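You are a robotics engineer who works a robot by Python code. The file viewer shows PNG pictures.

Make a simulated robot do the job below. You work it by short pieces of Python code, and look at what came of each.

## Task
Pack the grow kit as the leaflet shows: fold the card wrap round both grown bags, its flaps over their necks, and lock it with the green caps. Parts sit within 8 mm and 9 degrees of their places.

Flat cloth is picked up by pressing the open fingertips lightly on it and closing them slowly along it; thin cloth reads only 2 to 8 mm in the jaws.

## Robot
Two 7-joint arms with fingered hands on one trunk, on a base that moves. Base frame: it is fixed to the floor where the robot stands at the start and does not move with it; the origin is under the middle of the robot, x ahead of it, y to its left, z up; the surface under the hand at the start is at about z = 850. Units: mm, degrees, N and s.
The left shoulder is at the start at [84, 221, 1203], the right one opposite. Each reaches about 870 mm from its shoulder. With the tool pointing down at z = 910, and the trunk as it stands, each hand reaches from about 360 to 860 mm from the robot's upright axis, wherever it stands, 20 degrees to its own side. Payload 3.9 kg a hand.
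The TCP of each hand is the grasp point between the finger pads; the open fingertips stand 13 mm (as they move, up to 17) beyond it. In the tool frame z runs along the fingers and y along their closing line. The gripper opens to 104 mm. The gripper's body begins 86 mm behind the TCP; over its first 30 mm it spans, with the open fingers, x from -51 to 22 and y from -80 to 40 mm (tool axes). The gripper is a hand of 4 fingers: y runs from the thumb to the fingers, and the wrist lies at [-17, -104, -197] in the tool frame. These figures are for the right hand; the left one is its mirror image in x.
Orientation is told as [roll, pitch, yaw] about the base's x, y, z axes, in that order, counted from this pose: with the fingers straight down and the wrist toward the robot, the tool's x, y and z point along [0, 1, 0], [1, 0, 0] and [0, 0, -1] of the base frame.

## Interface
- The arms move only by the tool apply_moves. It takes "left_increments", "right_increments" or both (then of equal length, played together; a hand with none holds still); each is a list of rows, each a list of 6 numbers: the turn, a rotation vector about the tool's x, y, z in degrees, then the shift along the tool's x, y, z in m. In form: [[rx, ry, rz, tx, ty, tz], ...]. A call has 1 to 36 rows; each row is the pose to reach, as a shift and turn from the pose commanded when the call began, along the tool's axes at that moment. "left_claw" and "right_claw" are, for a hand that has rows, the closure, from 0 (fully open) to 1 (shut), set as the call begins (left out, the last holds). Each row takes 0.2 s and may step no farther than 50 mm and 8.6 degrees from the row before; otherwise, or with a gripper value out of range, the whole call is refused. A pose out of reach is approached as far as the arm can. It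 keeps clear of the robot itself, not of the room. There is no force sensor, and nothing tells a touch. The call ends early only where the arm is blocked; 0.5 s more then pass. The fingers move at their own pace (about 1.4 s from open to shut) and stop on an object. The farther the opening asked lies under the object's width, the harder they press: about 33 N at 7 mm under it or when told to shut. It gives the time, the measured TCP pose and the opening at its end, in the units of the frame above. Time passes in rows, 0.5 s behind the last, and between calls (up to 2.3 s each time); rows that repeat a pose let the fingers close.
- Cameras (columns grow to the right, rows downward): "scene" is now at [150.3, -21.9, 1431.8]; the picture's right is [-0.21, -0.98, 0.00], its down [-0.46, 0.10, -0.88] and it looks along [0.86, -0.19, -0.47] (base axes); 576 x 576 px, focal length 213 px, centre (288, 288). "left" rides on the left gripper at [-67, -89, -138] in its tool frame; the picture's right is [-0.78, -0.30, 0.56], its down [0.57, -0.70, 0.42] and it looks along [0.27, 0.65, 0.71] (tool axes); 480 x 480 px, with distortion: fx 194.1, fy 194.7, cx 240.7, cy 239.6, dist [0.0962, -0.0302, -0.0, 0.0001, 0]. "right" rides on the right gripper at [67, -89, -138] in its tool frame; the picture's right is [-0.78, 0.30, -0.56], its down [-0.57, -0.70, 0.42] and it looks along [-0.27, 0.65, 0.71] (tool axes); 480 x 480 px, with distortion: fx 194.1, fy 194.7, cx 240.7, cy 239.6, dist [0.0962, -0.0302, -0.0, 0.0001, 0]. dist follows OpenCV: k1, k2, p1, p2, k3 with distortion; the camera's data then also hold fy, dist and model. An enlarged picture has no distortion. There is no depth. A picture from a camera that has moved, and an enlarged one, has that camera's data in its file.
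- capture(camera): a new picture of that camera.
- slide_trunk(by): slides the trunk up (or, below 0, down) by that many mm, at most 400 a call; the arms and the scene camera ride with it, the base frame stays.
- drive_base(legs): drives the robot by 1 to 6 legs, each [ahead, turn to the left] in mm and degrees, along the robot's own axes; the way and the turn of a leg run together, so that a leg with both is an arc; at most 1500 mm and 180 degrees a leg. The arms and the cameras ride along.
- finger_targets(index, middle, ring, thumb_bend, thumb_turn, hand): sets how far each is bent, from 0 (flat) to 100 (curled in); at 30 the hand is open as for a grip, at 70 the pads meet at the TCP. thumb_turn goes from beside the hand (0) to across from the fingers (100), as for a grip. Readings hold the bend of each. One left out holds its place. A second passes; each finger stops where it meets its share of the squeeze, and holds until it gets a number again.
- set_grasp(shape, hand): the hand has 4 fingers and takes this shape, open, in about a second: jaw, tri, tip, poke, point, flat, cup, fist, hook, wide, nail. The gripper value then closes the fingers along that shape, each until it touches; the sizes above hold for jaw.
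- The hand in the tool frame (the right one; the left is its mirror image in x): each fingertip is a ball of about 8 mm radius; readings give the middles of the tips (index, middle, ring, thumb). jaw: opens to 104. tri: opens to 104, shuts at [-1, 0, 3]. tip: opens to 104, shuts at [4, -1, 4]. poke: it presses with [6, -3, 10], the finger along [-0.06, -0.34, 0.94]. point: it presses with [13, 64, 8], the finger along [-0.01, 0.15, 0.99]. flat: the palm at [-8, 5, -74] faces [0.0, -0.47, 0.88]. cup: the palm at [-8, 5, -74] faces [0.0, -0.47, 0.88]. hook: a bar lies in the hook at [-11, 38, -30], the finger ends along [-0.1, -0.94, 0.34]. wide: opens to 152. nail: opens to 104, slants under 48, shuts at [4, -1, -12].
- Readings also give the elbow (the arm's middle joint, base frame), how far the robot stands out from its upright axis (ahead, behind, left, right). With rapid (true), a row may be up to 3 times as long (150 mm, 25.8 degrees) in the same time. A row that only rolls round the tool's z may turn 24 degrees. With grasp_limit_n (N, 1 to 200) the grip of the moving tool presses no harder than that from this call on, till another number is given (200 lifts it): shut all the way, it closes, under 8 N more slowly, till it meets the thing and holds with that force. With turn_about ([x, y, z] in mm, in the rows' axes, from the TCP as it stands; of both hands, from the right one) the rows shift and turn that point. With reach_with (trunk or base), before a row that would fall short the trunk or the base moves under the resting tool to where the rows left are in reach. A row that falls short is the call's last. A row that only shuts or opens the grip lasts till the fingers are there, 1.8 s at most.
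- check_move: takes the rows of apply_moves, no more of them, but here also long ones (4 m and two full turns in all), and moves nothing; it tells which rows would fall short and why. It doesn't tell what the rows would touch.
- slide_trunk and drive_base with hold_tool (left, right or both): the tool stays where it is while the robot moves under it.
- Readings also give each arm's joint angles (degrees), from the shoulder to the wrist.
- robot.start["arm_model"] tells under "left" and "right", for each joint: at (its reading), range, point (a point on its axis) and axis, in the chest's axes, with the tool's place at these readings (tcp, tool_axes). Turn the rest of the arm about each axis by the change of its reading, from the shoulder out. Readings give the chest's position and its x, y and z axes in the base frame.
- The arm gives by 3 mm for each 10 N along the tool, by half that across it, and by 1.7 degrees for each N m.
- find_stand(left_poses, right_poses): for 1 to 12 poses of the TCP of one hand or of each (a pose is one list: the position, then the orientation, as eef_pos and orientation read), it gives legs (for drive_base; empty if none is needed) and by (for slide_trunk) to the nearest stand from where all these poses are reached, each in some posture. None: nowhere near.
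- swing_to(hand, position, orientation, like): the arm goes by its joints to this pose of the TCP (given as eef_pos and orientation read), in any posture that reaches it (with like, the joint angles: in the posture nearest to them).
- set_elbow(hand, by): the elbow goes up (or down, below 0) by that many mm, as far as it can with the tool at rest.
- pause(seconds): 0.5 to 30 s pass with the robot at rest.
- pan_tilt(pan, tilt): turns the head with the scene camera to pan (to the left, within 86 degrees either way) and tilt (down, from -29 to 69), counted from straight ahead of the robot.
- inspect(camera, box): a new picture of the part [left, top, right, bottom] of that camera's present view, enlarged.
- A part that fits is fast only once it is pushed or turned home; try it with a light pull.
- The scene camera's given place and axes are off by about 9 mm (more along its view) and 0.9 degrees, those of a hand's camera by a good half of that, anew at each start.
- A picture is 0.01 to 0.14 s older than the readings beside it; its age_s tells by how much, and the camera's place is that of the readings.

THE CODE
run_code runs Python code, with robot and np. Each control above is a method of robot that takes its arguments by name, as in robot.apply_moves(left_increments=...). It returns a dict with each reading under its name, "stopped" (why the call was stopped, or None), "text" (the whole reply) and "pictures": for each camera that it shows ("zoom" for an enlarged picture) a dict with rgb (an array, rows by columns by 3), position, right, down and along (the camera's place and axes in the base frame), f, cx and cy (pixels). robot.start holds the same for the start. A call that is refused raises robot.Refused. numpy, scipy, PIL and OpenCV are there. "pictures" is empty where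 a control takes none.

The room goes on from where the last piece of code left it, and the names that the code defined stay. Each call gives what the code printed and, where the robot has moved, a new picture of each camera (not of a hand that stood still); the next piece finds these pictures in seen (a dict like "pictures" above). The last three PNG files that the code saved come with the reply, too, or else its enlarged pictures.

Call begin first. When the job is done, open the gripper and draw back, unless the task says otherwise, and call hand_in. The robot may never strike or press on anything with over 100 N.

Request:
begin()

```text
The code runs in /workdir/runs/start0.
t: 0.0
left_eef_pos: [570.6, 205.8, 1142.7]
left_orientation: [0.0, 0.0, 0.0]
left_finger_gap: 103.5
left_shape: jaw
left_bend: [30.0, 30.0, 30.0, 30.0, 98.0]
left_fingertips: [[-12.7, 59.1, 2.7], [11.7, 60.2, 3.5], [34.8, 59.8, -0.1], [-0.3, -59.5, 1.4]]
left_joint angles: [44.8, 35.5, -10.4, 119.3, 36.5, -115.1, 37.8]
left_elbow: [298.7, 354.4, 1059.0]
right_eef_pos: [541.1, -277.5, 1162.0]
right_orientation: [0.0, 0.0, 0.0]
right_finger_gap: 103.5
right_shape: jaw
right_bend: [30.0, 30.0, 30.0, 30.0, 98.0]
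right_fingertips: [[12.0, 59.3, 2.4], [-12.0, 59.8, 3.1], [-34.6, 58.6, 0.3], [0.7, -59.9, 0.9]]
right_joint angles: [53.8, 95.8, -32.1, 127.3, 81.7, -74.9, 51.6]
right_elbow: [160.4, -493.5, 1265.9]
trunk travel left (down, up): [-650.0, 290.0]
robot x, y, heading: [-0.4, 2.1, 0.1]
stands out: [648.0, 235.0, 429.0, 567.0]
chest position: [0.3, 0.5, 1196.8]
chest axes: [[1.0, 0.0, -0.0002], [0.0, 1.0, 0.0], [0.0002, 0.0, 1.0]]
head pan, tilt: [-12.3, 28.2]
at 0 s; pictures: scene, right, left
```

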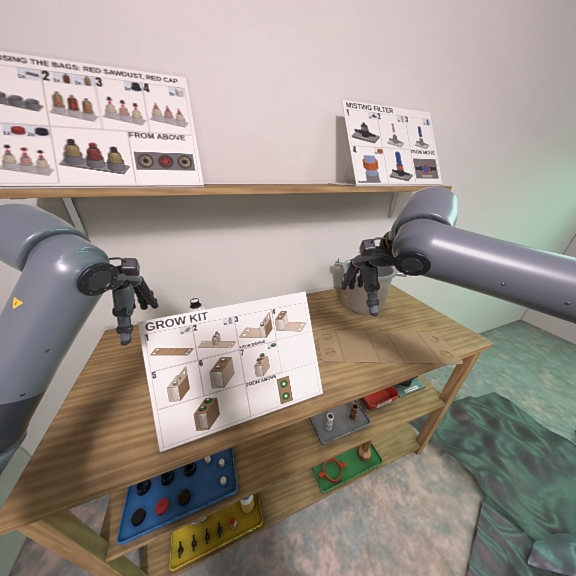

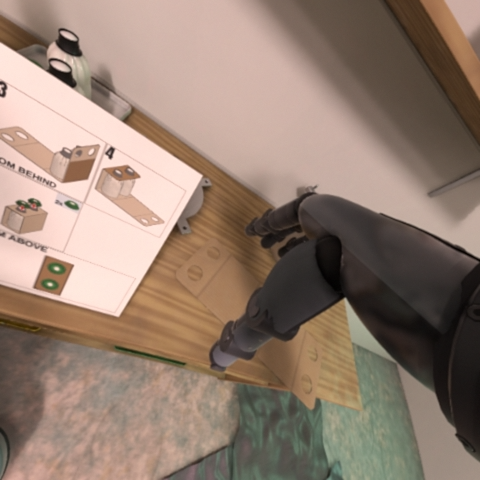

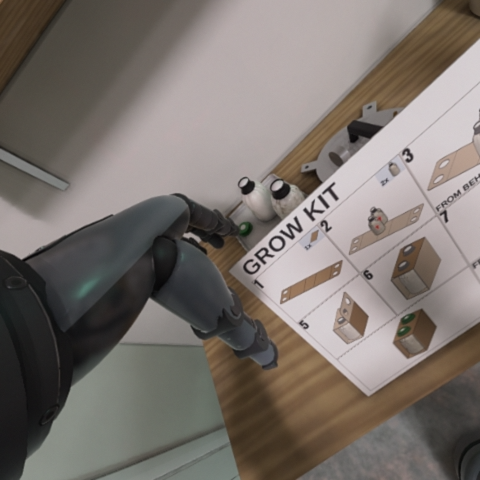

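```python
from PIL import Image
import json
def sv(p,name,scale=1):
    im=Image.fromarray(p['rgb'].astype(np.uint8))
    if scale!=1: im=im.resize((int(im.width*scale),int(im.height*scale)),Image.LANCZOS)
    im.save(name)
r=robot.inspect(camera='scene',box=[130,275,330,475])
print(r['text'])
z=r['pictures']['zoom']; print(z['rgb'].shape, {k:v for k,v in z.items() if k!='rgb'})
sv(z,'a.png')
print(robot.start.keys())
print(robot.start['arm_model'])
```

```text
2.88 times; it has an f, cx and cy of its own
(576, 576, 3) {'position': array([ 150.3,  -21.9, 1431.8]), 'right': array([-0.2132, -0.977 ,  0.    ]), 'down': array([-0.4618,  0.1008, -0.8812]), 'along': array([ 0.861 , -0.1879, -0.4727]), 'f': 613.4, 'cx': 455.0, 'cy': 37.4, 'age_s': 0.099}
dict_keys(['stopped', 'text', 't', 'left_eef_pos', 'left_orientation', 'left_finger_gap', 'left_shape', 'left_bend', 'left_fingertips', 'left_joint angles', 'left_elbow', 'right_eef_pos', 'right_orientation', 'right_finger_gap', 'right_shape', 'right_bend', 'right_fingertips', 'right_joint angles', 'right_elbow', 'trunk travel left (down, up)', 'robot x, y, heading', 'stands out', 'chest position', 'chest axes', 'head pan, tilt', 'pictures', 'arm_model'])
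{'left': {'at': [44.8, 35.54, -10.4, 119.3, 36.54, -115.09, 37.84], 'range': [[-66.0, 170.0], [-23.0, 147.0], [-147.0, 147.0], [2.0, 144.0], [-164.0, 164.0], [-115.0, 115.0], [-172.0, 172.0]], 'point': [[69.8, 153.6, 0.1], [84.3, 221.3, 5.8], [142.3, 264.7, -42.0], [299.7, 355.2, -136.3], [362.3, 302.4, -58.3], [465.7, 222.3, 142.6], [498.8, 222.3, 98.7]], 'axis': [[0.0001, -0.9554, -0.2955], [0.7095, -0.2082, 0.6733], [-0.6689, -0.4998, 0.5503], [0.0902, -0.7894, -0.6072], [-0.3161, 0.5555, -0.7691], [-0.4898, -0.7898, -0.3691], [-0.6017, -0.0001, 0.7987]], 'slides': [False, False, False, False, False, False, False], 'tcp': [570.1, 205.5, -53.9], 'tool_axes': [[-0.0001, 1.0, 0.0], [1.0, 0.0001, -0.0001], [-0.0001, 0.0, -1.0]]}, 'right': {'at': [53.83, 95.85, -32.07, 127.25, 81.75, -74.92, 51.57], 'range': [[-66.0, 170.0], [-23.0, 147.0], [-147.0, 147.0], [2.0, 144.0], [-164.0, 164.0], [-115.0, 115.0], [-172.0, 172.0]], 'point': [[69.8, -153.5, 0.1], [86.4, -220.5, 8.1], [100.1, -304.7, 23.7], [159.7, -495.0, 69.7], [249.5, -431.8, 96.6], [435.5, -294.9, 161.3], [468.6, -294.9, 117.4]], 'axis': [[-0.0001, -0.9553, 0.2956], [-0.5901, -0.2386, -0.7713], [0.1587, -0.971, 0.1789], [-0.3575, 0.1124, 0.9271], [0.6365, 0.7558, 0.1538], [0.625, -0.6223, 0.4713], [0.6019, -0.0002, -0.7986]], 'slides': [False, False, False, False, False, False, False], 'tcp': [539.9, -278.1, -35.2], 'tool_axes': [[0.0008, 1.0, 0.0003], [1.0, -0.0008, 0.0001], [0.0001, 0.0003, -1.0]]}}
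at 0 s; pictures: a.png
```

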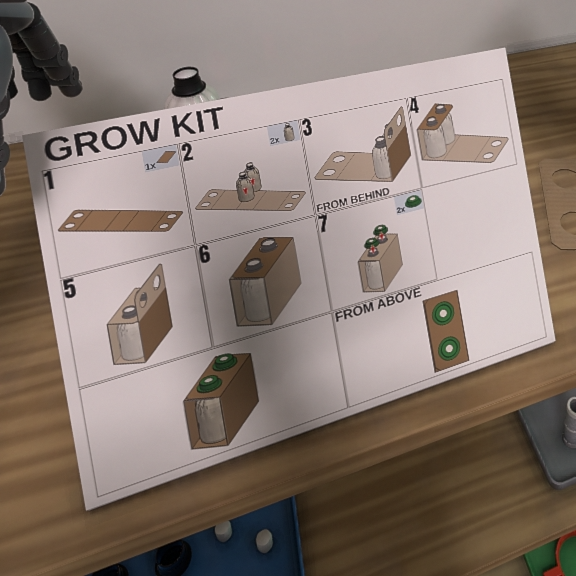

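```python
for n,b in [('a',[140,305,240,405]),('b',[225,295,325,395]),('c',[180,345,300,465])]:
    r=robot.inspect(camera='scene',box=b)
    sv(r['pictures']['zoom'],n+'.png',1.6)
```

```text
at 0 s; pictures: a.png, b.png, c.png
```

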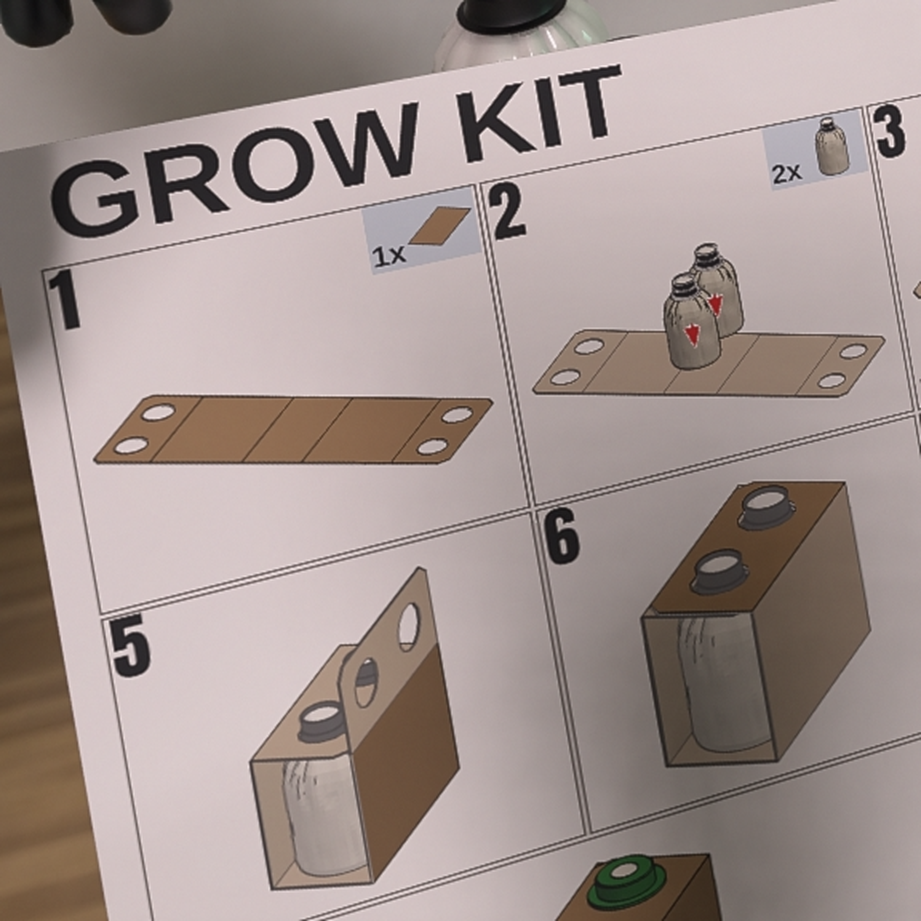

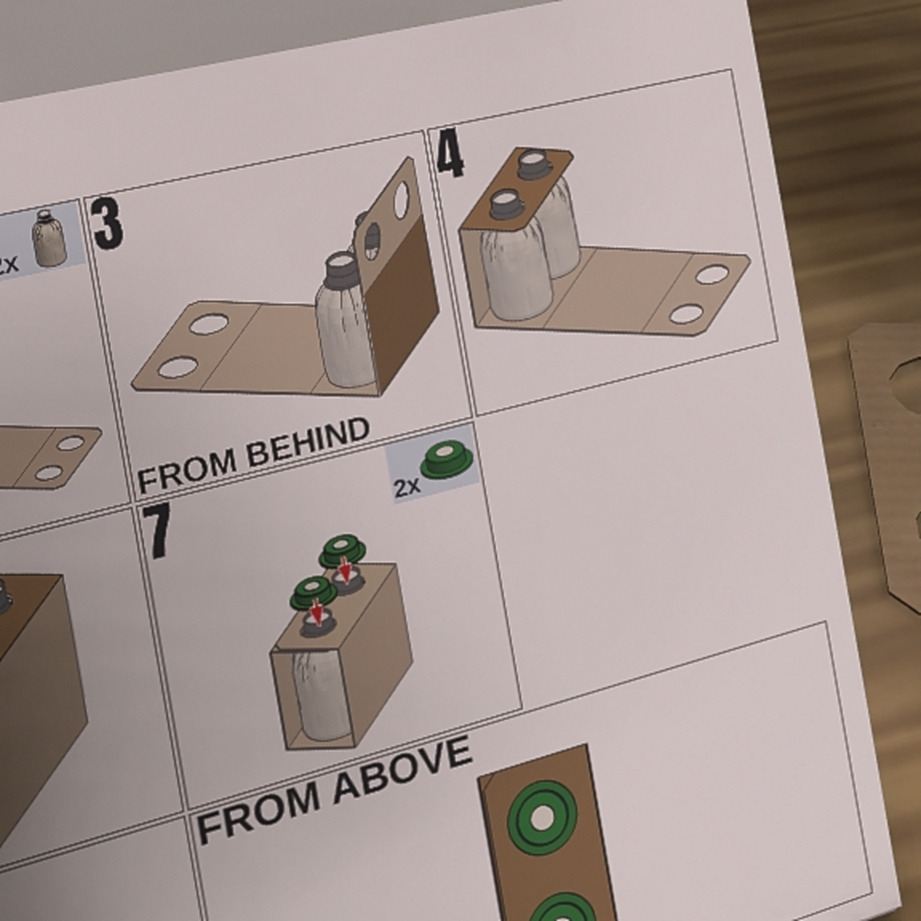

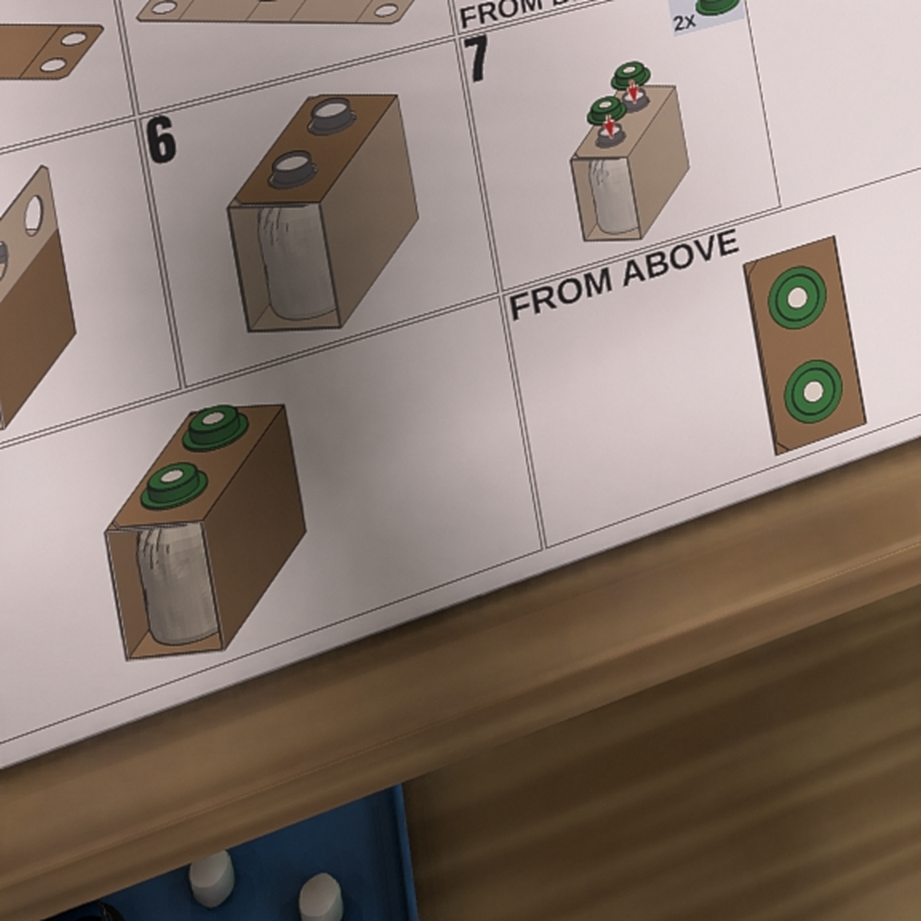

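```python
r=robot.inspect(camera='scene',box=[305,245,495,435]); sv(r['pictures']['zoom'],'a.png',1.6)
r=robot.inspect(camera='left',box=[200,140,340,280]); sv(r['pictures']['zoom'],'b.png',1.6)
r=robot.inspect(camera='right',box=[0,0,160,160]); sv(r['pictures']['zoom'],'c.png',1.6)
```

```text
at 0 s; pictures: a.png, b.png, c.png
```

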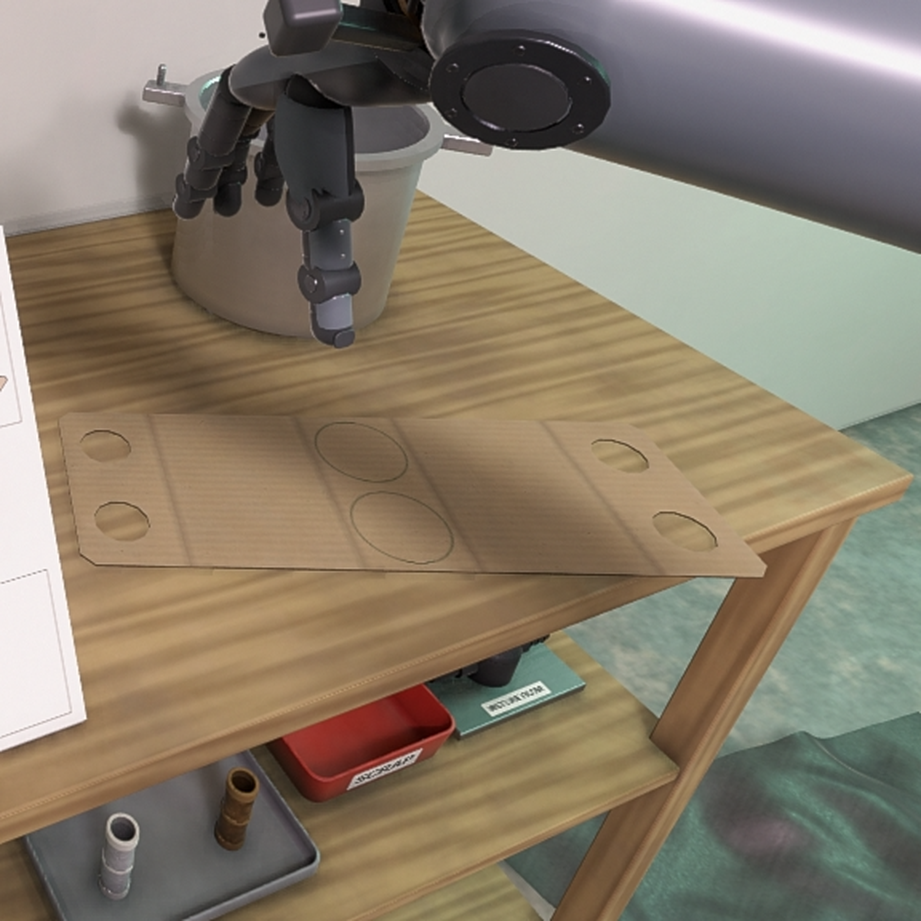

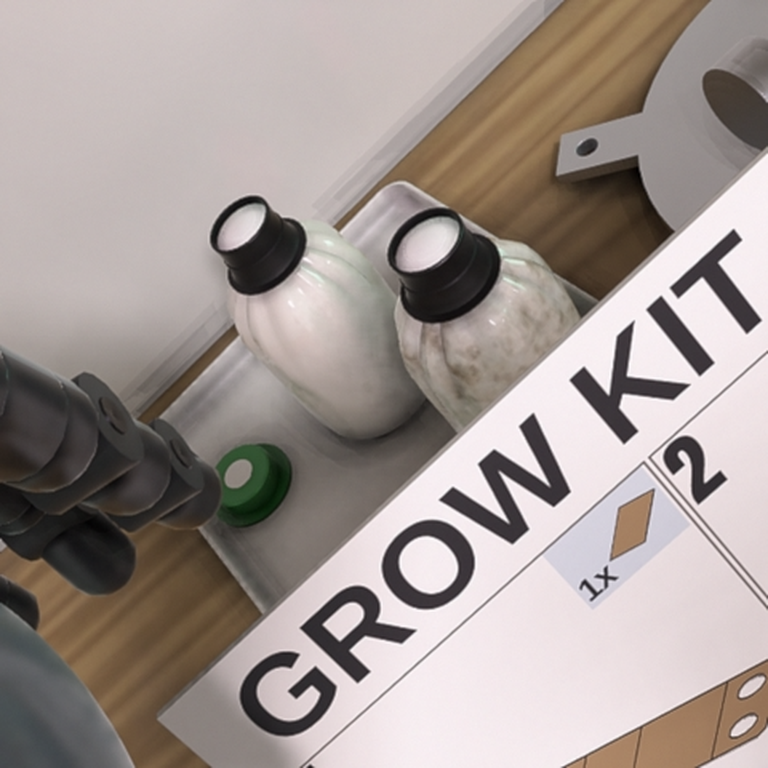

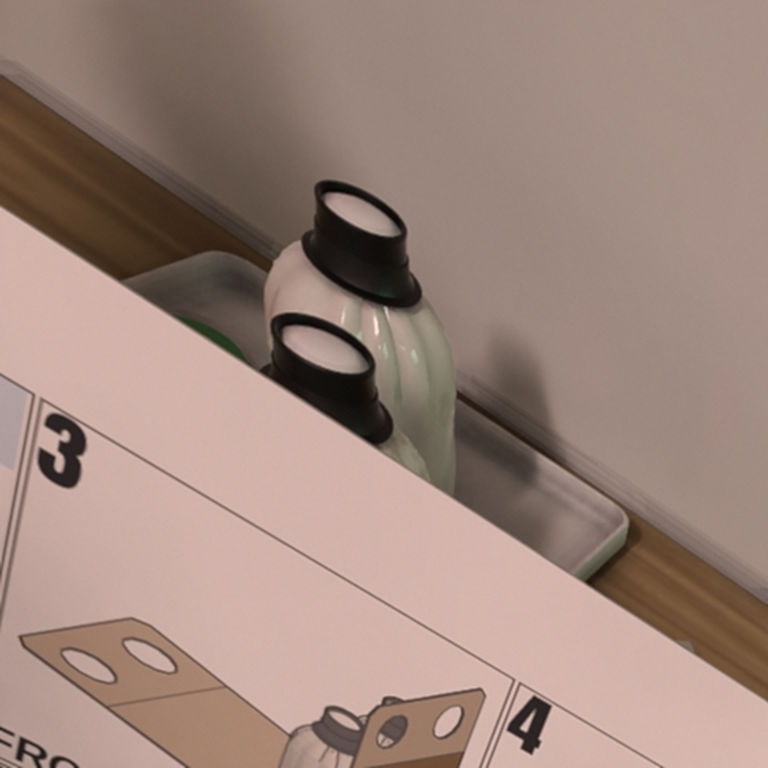

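```python
import cv2
from scipy.spatial.transform import Rotation as Rot
np.set_printoptions(precision=1,suppress=True)
def ray(p,u,v):
    if 'dist' in p and p['dist'] is not None:
        K=np.array([[p['f'],0,p['cx']],[0,p.get('fy',p['f']),p['cy']],[0,0,1.]])
        xy=cv2.undistortPoints(np.array([[[u,v]]],float),K,np.array(p['dist'],float))[0,0]
    else:
        xy=np.array([(u-p['cx'])/p['f'],(v-p['cy'])/p['f']])
    d=xy[0]*np.array(p['right'])+xy[1]*np.array(p['down'])+np.array(p['along'])
    return np.array(p['position'],float),d/np.linalg.norm(d)
def onz(p,u,v,z):
    o,d=ray(p,u,v); return o+d*(z-o[2])/d[2]
def tri(rays):
    A=np.zeros((3,3));b=np.zeros(3)
    for o,d in rays:
        M=np.eye(3)-np.outer(d,d);A+=M;b+=M@o
    x=np.linalg.solve(A,b)
    return x,[float(np.linalg.norm(np.cross(x-o,d))) for o,d in rays]
def proj(p,X):
    X=np.asarray(X,float); sh=X.shape[:-1]
    Y=X.reshape(-1,3)-np.array(p['position'])
    zc=Y@np.array(p['along']); zc=np.where(zc<1e-3,np.nan,zc)
    x=Y@np.array(p['right'])/zc; y=Y@np.array(p['down'])/zc
    if 'dist' in p and p['dist'] is not None:
        k1,k2,p1,p2,k3=p['dist']; r2=x*x+y*y
        r2=np.where(r2>3.2,np.nan,r2)
        s=1+k1*r2+k2*r2**2+k3*r2**3
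        x,y=x*s+2*p1*x*y+p2*(r2+2*x*x),y*s+p1*(r2+2*y*y)+2*p2*x*y
    return np.stack([p['f']*x+p['cx'],p.get('fy',p['f'])*y+p['cy']],-1).reshape(*sh,2)
def rect(p,z,x0,x1,y0,y1,s=1.0,grid=50):
    xs=np.arange(x1,x0,-1/s); ys=np.arange(y1,y0,-1/s)
    X=np.stack([*np.meshgrid(xs,ys,indexing='ij'),np.full((len(xs),len(ys)),z)],-1)
    uv=np.nan_to_num(proj(p,X),nan=-10).astype(np.float32)
    im=cv2.remap(p['rgb'].astype(np.uint8),uv[...,0],uv[...,1],cv2.INTER_CUBIC)
    im=np.ascontiguousarray(im)
    if grid:
        ov=im.copy()
        for x in np.arange(np.ceil(x0/grid)*grid,x1,grid):
            r=int(round((x1-x)*s)); cv2.line(ov,(0,r),(im.shape[1],r),(0,255,255),1); cv2.putText(im,str(int(x)),(2,r-2),0,0.4,(255,255,0),1);cv2.putText(ov,str(int(x)),(2,r-2),0,0.4,(255,255,0),1)
        for y in np.arange(np.ceil(y0/grid)*grid,y1,grid):
            c=int(round((y1-y)*s)); cv2.line(ov,(c,0),(c,im.shape[0]),(0,255,255),1); cv2.putText(im,str(int(y)),(c+2,12),0,0.4,(255,255,0),1);cv2.putText(ov,str(int(y)),(c+2,12),0,0.4,(255,255,0),1)
        im=cv2.addWeighted(im,0.75,ov,0.25,0)
    return im
def sva(a,n): Image.fromarray(a).save(n)
S0=robot.start['pictures']
print({k:v for k,v in S0['left'].items() if k!='rgb'})
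sva(rect(S0['scene'],850,150,1150,-950,650,0.8,100),'a.png')
z=robot.inspect(camera='scene',box=[305,245,495,435])['pictures']['zoom']
sva(rect(z,850,300,850,-850,-200,1.6,50),'b.png')
z=robot.inspect(camera='right',box=[150,210,370,430])['pictures']['zoom']
sva(rect(z,850,300,850,-850,-200,1.6,50),'c.png')
```

```text
{'position': array([ 482.5,  137.1, 1280.7]), 'right': array([-0.3, -0.8, -0.6]), 'down': array([-0.7,  0.6, -0.4]), 'along': array([ 0.6,  0.3, -0.7]), 'f': 194.1, 'cx': 240.7, 'cy': 239.6, 'fy': 194.7, 'dist': array([ 0.1, -0. , -0. ,  0. ,  0. ]), 'model': 'radial', 'age_s': 0.117}
at 0 s; pictures: a.png, b.png, c.png
```

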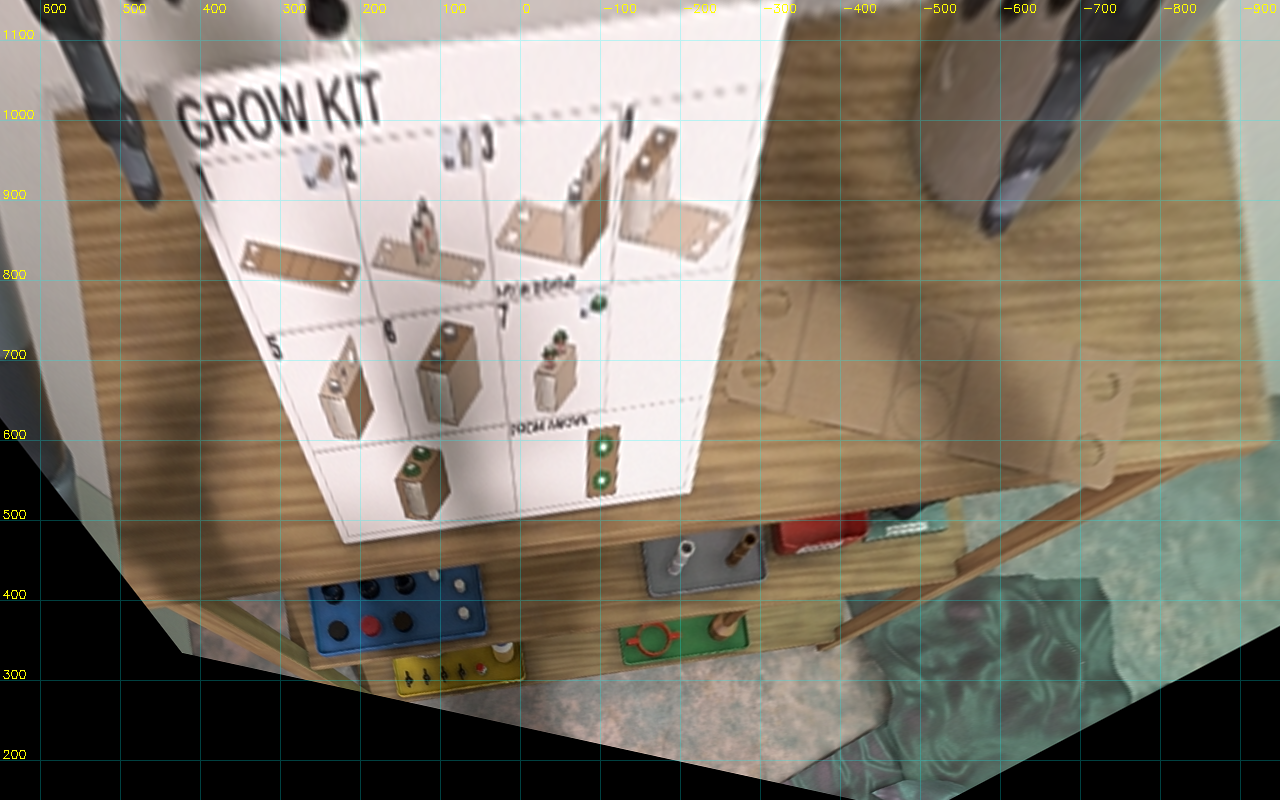

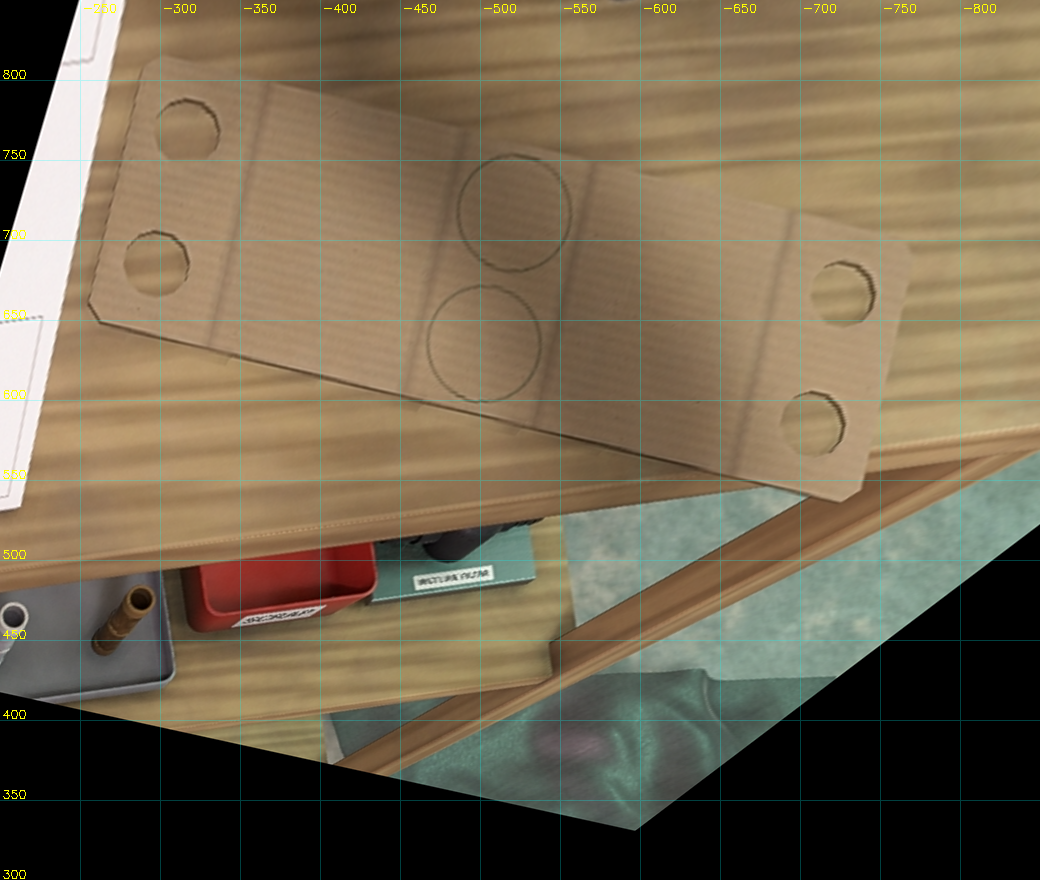

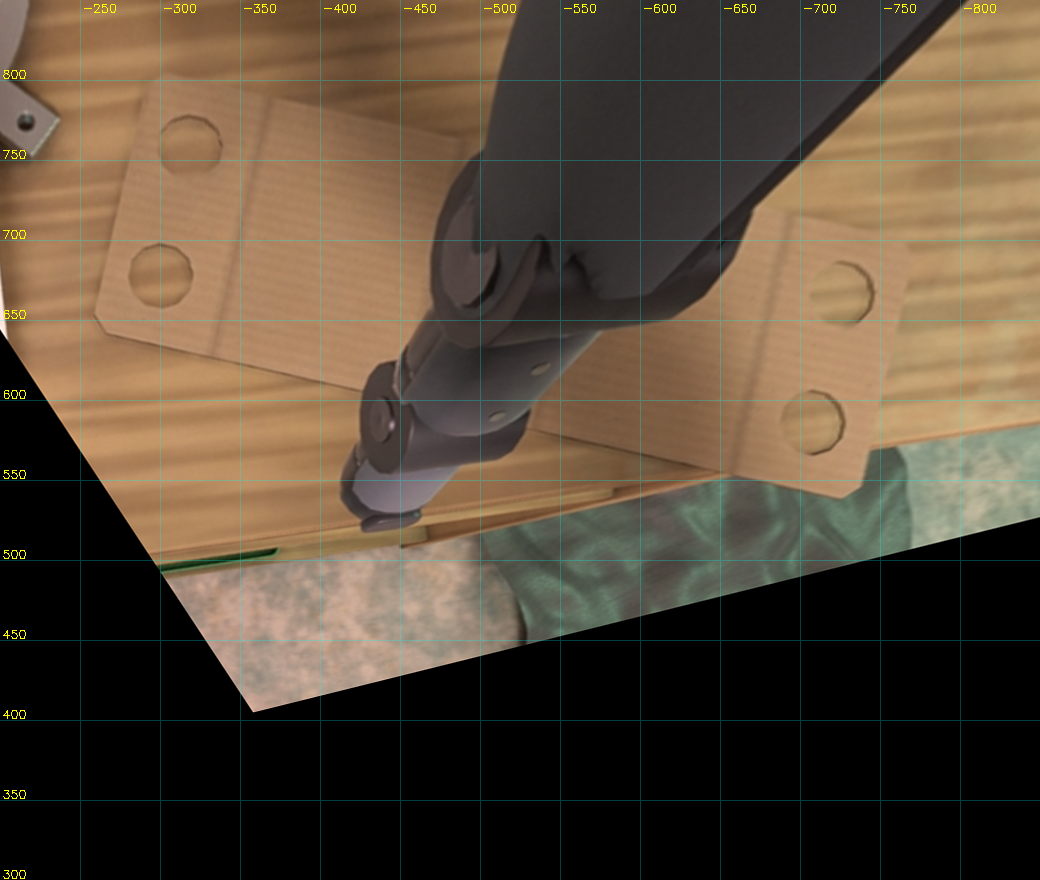

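```python
sc,lf,rt=S0['scene'],S0['left'],S0['right']
print('TL',tri([ray(sc,138,322),ray(lf,229,270)]))
print('BL',tri([ray(sc,160,452),ray(lf,368,397)]))
print('TR',tri([ray(sc,305,292),ray(rt,203,176)]))
print('BR',tri([ray(sc,323,394),ray(rt,118,317)]))
zl=robot.inspect(camera='left',box=[200,140,340,280])['pictures']['zoom']
zr=robot.inspect(camera='right',box=[0,0,160,160])['pictures']['zoom']
print('far bag top',tri([ray(zl,240/1.6,224/1.6),ray(zr,361/1.6,211/1.6),ray(sc,194.6,300.5)]))
print('near bag top',tri([ray(zl,424/1.6,241/1.6),ray(zr,323/1.6,345/1.6)]))
print('cap',onz(zl,238/1.6,474/1.6,870))
r=robot.pan_tilt(pan=10,tilt=15)
print(r['text'])
```

```text
TL (array([ 577.4,  209.5, 1152.4]), [3.3945196781193587, 3.394519678119444])
BL (array([460.6, 206.8, 870.1]), [4.05774460351886, 4.057744603518871])
TR (array([ 675.6, -191.1, 1118.8]), [5.104978673704988, 5.104978673705255])
BR (array([ 527.8, -213.9,  852.2]), [2.8454730618670996, 2.8454730618672572])
far bag top (array([908.8, 179.8, 989.2]), [6.335916928907603, 6.122876147059561, 11.977999339512333])
near bag top (array([821.3, 122. , 981.5]), [0.2570181097838291, 0.2570181097838557])
cap [890.6 267.8 870. ]
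t: 1.3
left_eef_pos: [570.6, 205.8, 1142.7]
left_orientation: [0.0, 0.0, 0.0]
left_finger_gap: 103.5
left_shape: jaw
left_bend: [30.0, 30.0, 30.0, 30.0, 98.0]
left_fingertips: [[-12.7, 59.1, 2.7], [11.7, 60.2, 3.5], [34.8, 59.8, -0.1], [-0.3, -59.5, 1.4]]
left_joint angles: [44.8, 35.5, -10.4, 119.3, 36.5, -115.1, 37.8]
left_elbow: [298.7, 354.4, 1059.0]
right_eef_pos: [541.0, -277.5, 1162.0]
right_orientation: [0.0, 0.0, 0.0]
right_finger_gap: 103.5
right_shape: jaw
right_bend: [30.0, 30.0, 30.0, 30.0, 98.0]
right_fingertips: [[12.0, 59.3, 2.4], [-12.0, 59.8, 3.1], [-34.6, 58.6, 0.3], [0.7, -59.9, 0.9]]
right_joint angles: [53.8, 95.8, -32.1, 127.3, 81.7, -74.9, 51.6]
right_elbow: [160.4, -493.5, 1265.9]
trunk travel left (down, up): [-650.0, 290.0]
robot x, y, heading: [-0.4, 2.1, 0.1]
stands out: [648.0, 235.0, 429.0, 567.0]
chest position: [0.3, 0.5, 1196.8]
chest axes: [[1.0, 0.0, -0.0002], [0.0, 1.0, 0.0001], [0.0002, -0.0001, 1.0]]
head pan, tilt: [10.1, 14.9]
at 1 s; pictures: scene, 011_zoom.png, 012_zoom.png
```

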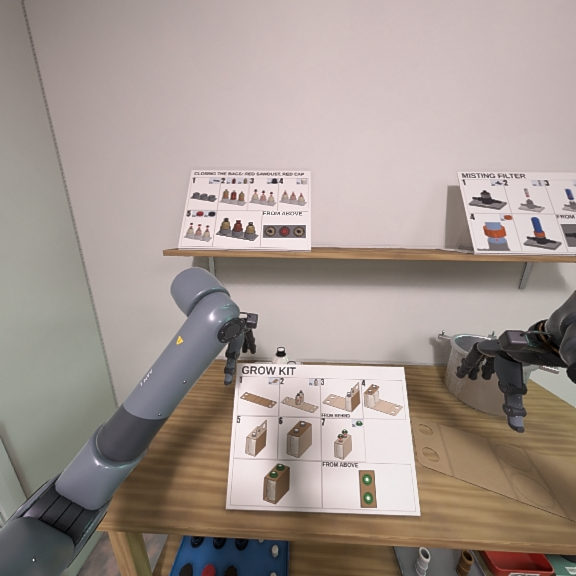

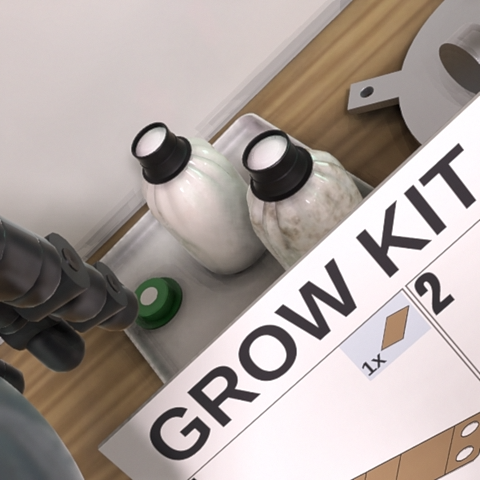

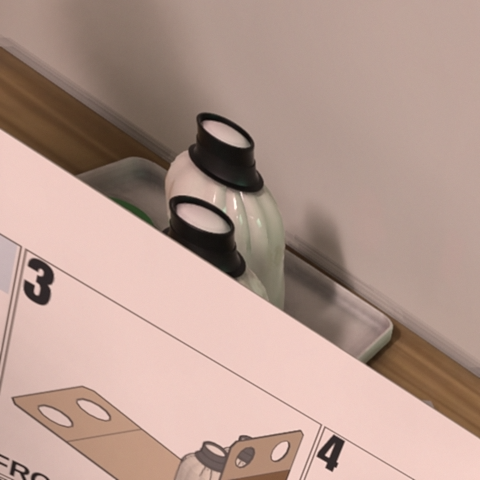

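```python
sc1=seen['scene']
r=robot.slide_trunk(by=250)
r=robot.pan_tilt(pan=5,tilt=35)
print(r['text'])
```

```text
t: 6.0
left_eef_pos: [570.5, 205.6, 1393.1]
left_orientation: [0.0, 0.0, 0.0]
left_finger_gap: 103.5
left_shape: jaw
left_bend: [30.0, 30.0, 30.0, 30.0, 98.0]
left_fingertips: [[-12.7, 59.1, 2.7], [11.7, 60.2, 3.5], [34.8, 59.8, -0.1], [-0.3, -59.5, 1.4]]
left_joint angles: [44.9, 35.5, -10.4, 119.3, 36.5, -115.2, 37.8]
left_elbow: [296.7, 357.3, 1311.1]
right_eef_pos: [540.4, -277.1, 1411.1]
right_orientation: [0.0, 0.0, 0.0]
right_finger_gap: 103.5
right_shape: jaw
right_bend: [30.0, 30.0, 30.0, 30.0, 98.0]
right_fingertips: [[12.0, 59.3, 2.4], [-12.0, 59.8, 3.1], [-35.4, 60.3, -0.3], [0.7, -59.9, 0.9]]
right_joint angles: [53.6, 95.6, -31.7, 127.2, 81.7, -75.1, 51.6]
right_elbow: [160.0, -493.4, 1517.3]
trunk travel left (down, up): [-900.0, 40.0]
robot x, y, heading: [-0.4, 2.1, 0.1]
stands out: [648.0, 235.0, 429.0, 567.0]
chest position: [0.1, -0.2, 1447.0]
chest axes: [[1.0, 0.0, -0.0002], [0.0, 1.0, 0.0], [0.0002, 0.0, 1.0]]
head pan, tilt: [5.0, 34.9]
at 6 s; pictures: scene, right, left
```

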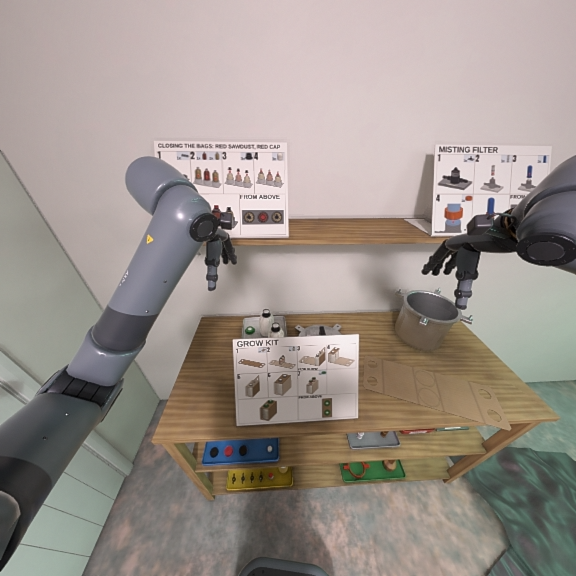

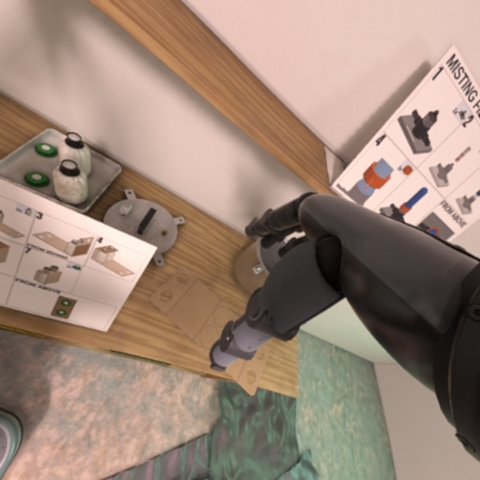

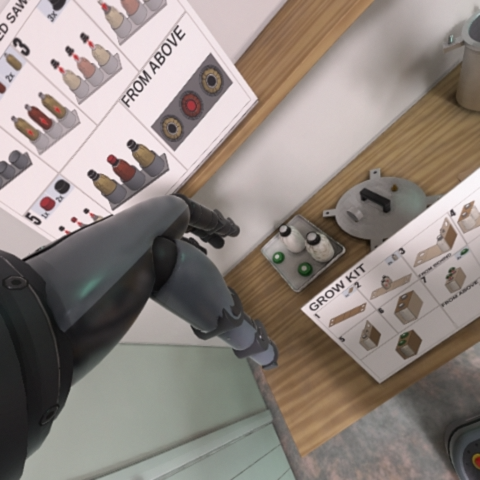

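```python
S1=dict(seen)
zl2=robot.inspect(camera='left',box=[250,195,370,315])['pictures']['zoom']; sv(zl2,'a.png',2)
zr2=robot.inspect(camera='right',box=[0,105,130,235])['pictures']['zoom']; sv(zr2,'b.png',2)
zs2=robot.inspect(camera='scene',box=[215,275,375,435])['pictures']['zoom']; sv(zs2,'c.png',1.6)
```

```text
at 6 s; pictures: a.png, b.png, c.png
```

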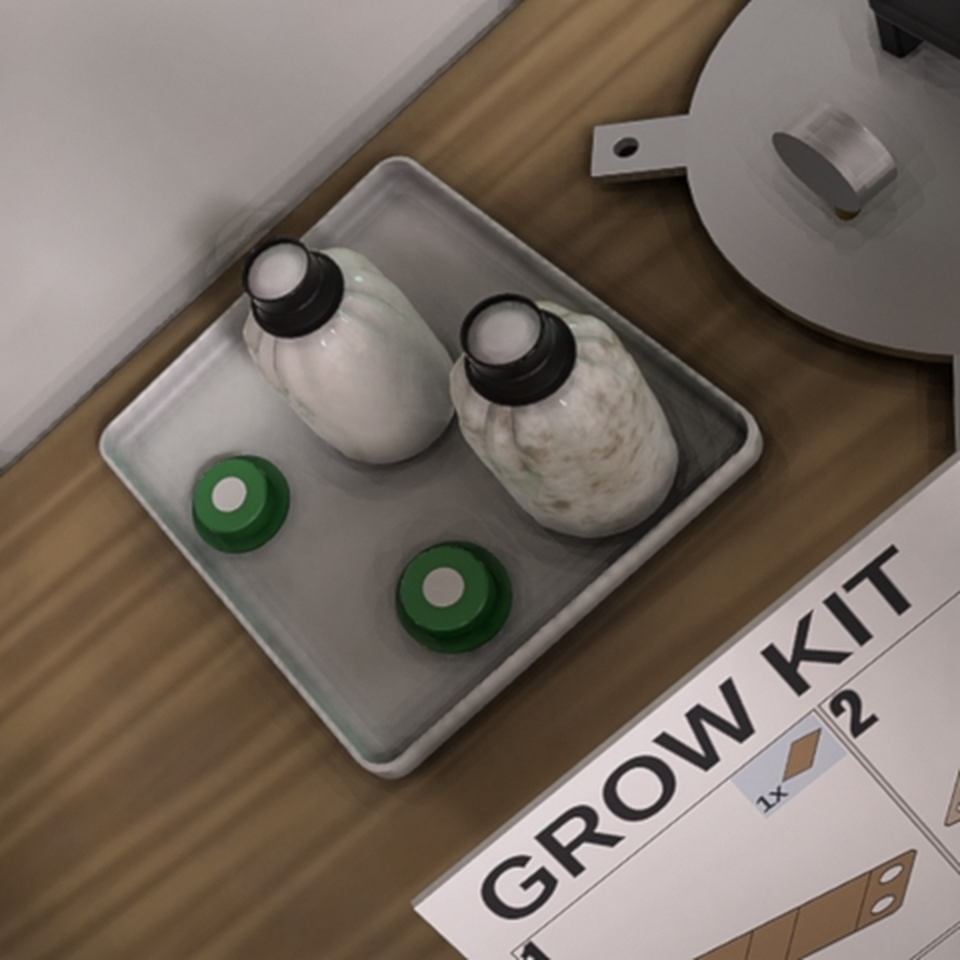

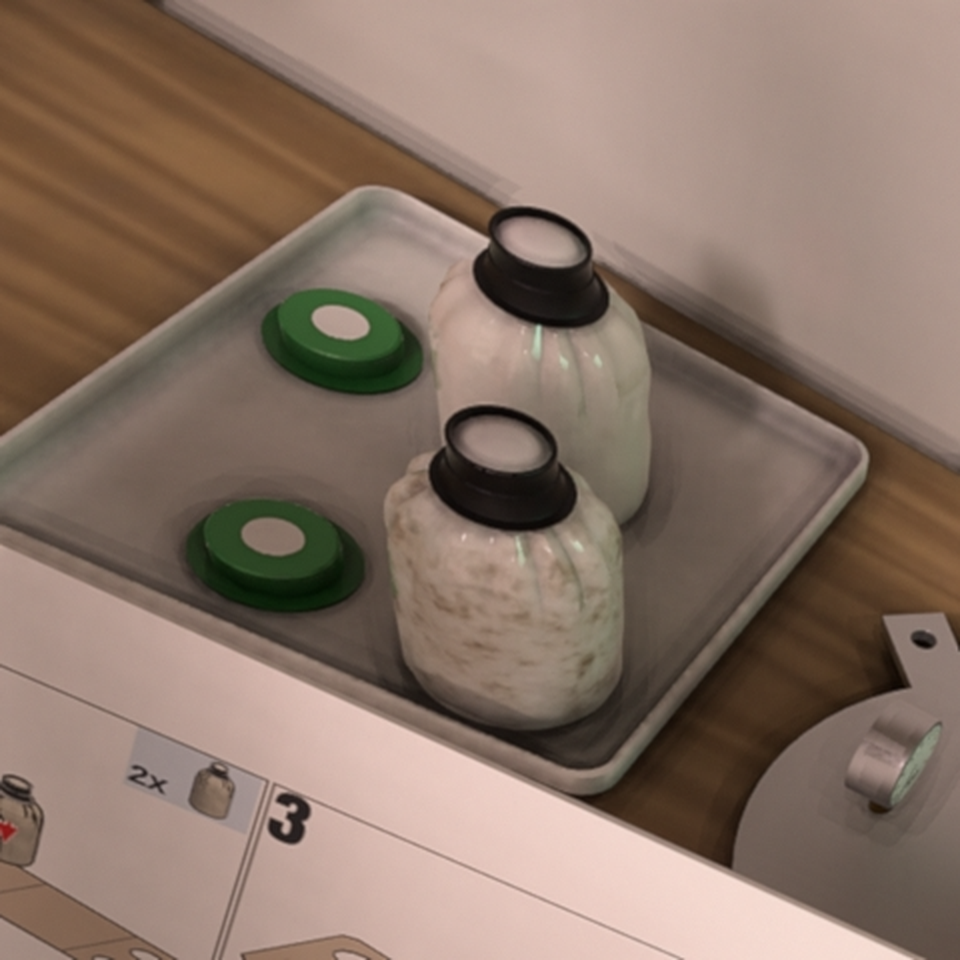

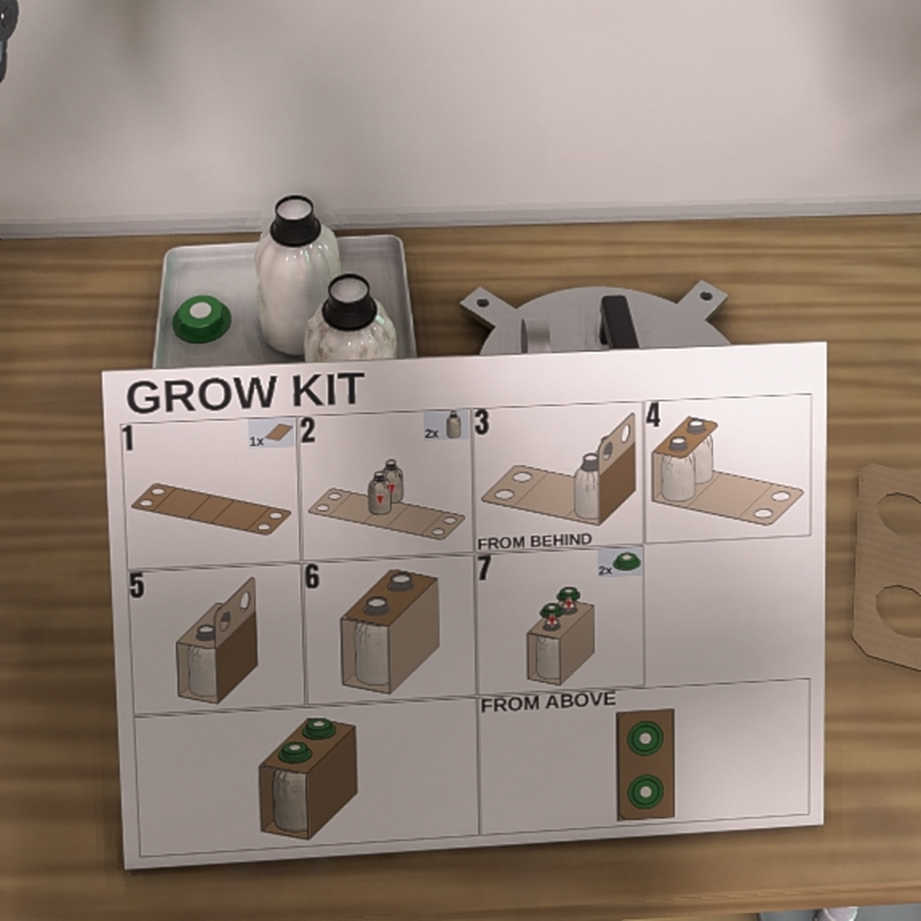

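```python
print('far bag top',tri([ray(zl2,276/2,270/2),ray(zr2,540/2,238/2),ray(zs2,294/1.6,208/1.6),ray(zl,240/1.6,224/1.6),ray(zr,361/1.6,211/1.6)]))
print('near bag top',tri([ray(zl2,502/2,330/2),ray(zr2,501/2,439/2),ray(zs2,348/1.6,290/1.6),ray(zl,424/1.6,241/1.6),ray(zr,323/1.6,345/1.6)]))
print('far cap',tri([ray(zl2,229/2,494/2),ray(zr2,340/2,322/2),ray(zs2,200/1.6,310/1.6),ray(zl,238/1.6,474/1.6)]))
print('near cap',tri([ray(zl2,443/2,587/2),ray(zr2,273/2,537/2)]))
print('TL',tri([ray(zl2,412/2,905/2),ray(zs2,103/1.6,372/1.6),ray(sc,138,322),ray(sc1,238,363)]))
print('TR',tri([ray(zs2,827/1.6,342/1.6),ray(sc,305,292),ray(rt,203,176),ray(S1['right'],157,247)]))
print('BL',tri([ray(zs2,124/1.6,869/1.6),ray(sc,160,452),ray(lf,368,397),ray(S1['left'],380,383)]))
print('tray c',tri([ray(zl2,400/2,157/2),ray(zr2,866/2,452/2)]),tri([ray(zl2,760/2,430/2),ray(zr2,595/2,778/2)]),tri([ray(zl2,100/2,445/2),ray(zr2,370/2,187/2)]))
# shelf poster corners
print('poster BR',tri([ray(S1['scene'],289,237),ray(sc,204,186),ray(S1['left'],258,102)]))
print('poster2 BL',tri([ray(S1['scene'],431,237),ray(sc,356,185),ray(S1['right'],331,187)]))
for u,v in [(300,240),(400,240),(300,219),(400,219)]:
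    print(onz(S1['scene'],u,v,1350))
print('bench',onz(S1['scene'],153,438,850),onz(S1['scene'],560,418,850),onz(S1['scene'],203,316,850))
sva(rect(S1['scene'],850,250,1250,-1000,700,0.7,100),'a.png')
```

```text
far bag top (array([909.2, 181. , 981.9]), [5.473650705895152, 5.877922211957066, 9.93707191725992, 0.5571613650073646, 1.011859007304567])
near bag top (array([820.5, 122.3, 982.3]), [4.067218403294573, 5.23010632683689, 7.951116257135864, 0.42865126291088135, 0.9054251567172267])
far cap (array([906.1, 272.2, 856.1]), [4.469369578443944, 7.048837969670942, 10.383249009967694, 1.3111121270502588])
near cap (array([807.2, 210.7, 838.6]), [0.4897855388031748, 0.4897855388030182])
TL (array([ 603.1,  227.9, 1133.1]), [0.5131079276554216, 1.6521554608735451, 2.0409293364552172, 3.2759865125925907])
TR (array([ 673.2, -190.3, 1120.5]), [2.7071448276527157, 4.961250000075716, 5.339460256945478, 2.3301737263791704])
BL (array([461. , 207.9, 867.7]), [4.426723787076425, 3.675609150217512, 4.572172608376614, 3.5104136609639154])
tray c (array([1028.3,  108.8,  837. ]), [0.5248825058528059, 0.5248825058529868]) (array([791.2,  61.9, 840.1]), [0.6910793126949115, 0.6910793126949508]) (array([986.7, 328.7, 834.5]), [0.576556404849334, 0.5765564048493386])
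poster BR (array([ 827.2,   69.6, 1395.6]), [7.894954361403005, 8.331486528629787, 16.07520746704304])
poster2 BL (array([ 872.8, -412.5, 1398.3]), [1.8547515083534707, 0.6300234502524972, 2.4499888816413797])
[ 931.6   29.8 1350. ]
[ 964.9 -355.5 1350. ]
[1196.5   40.5 1350. ]
[1238.7 -446.4 1350. ]
bench [405.5 484.2 850. ] [ 591.  -931.9  850. ] [1000.9  565.1  850. ]
at 6 s; pictures: a.png
```

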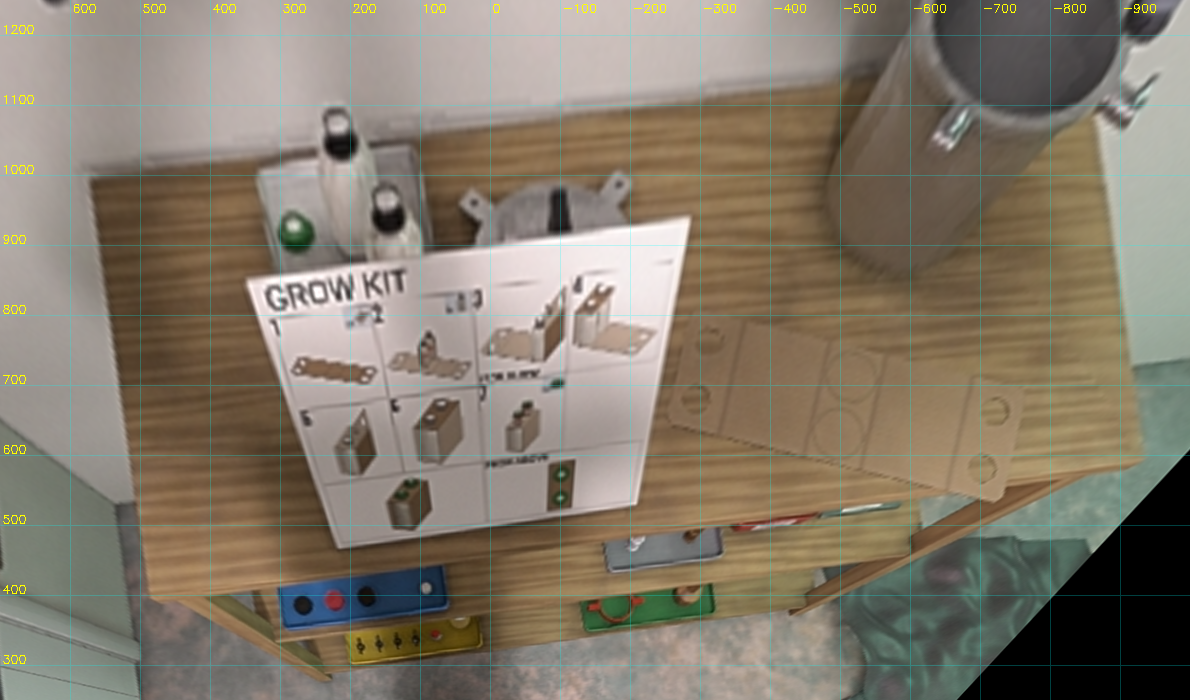

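```python
import time
LOG=[]  # (cam, picture, readings)
r=robot.pan_tilt(pan=0,tilt=69); p=robot.capture(camera='scene')['pictures']['scene']; sv(p,'a.png',1.5); pdown=p
r=robot.pan_tilt(pan=-70,tilt=45); p=robot.capture(camera='scene')['pictures']['scene']; sv(p,'b.png',1.3)
r=robot.pan_tilt(pan=70,tilt=45); p=robot.capture(camera='scene')['pictures']['scene']; sv(p,'c.png',1.3)
r=robot.pan_tilt(pan=0,tilt=45)
c=robot.capture(camera='left'); print(c.keys()); print(c['text'])
```

```text
dict_keys(['stopped', 'text', 'taken', 'pictures'])
taken
at 14 s; pictures: scene, a.png, b.png, c.png
```

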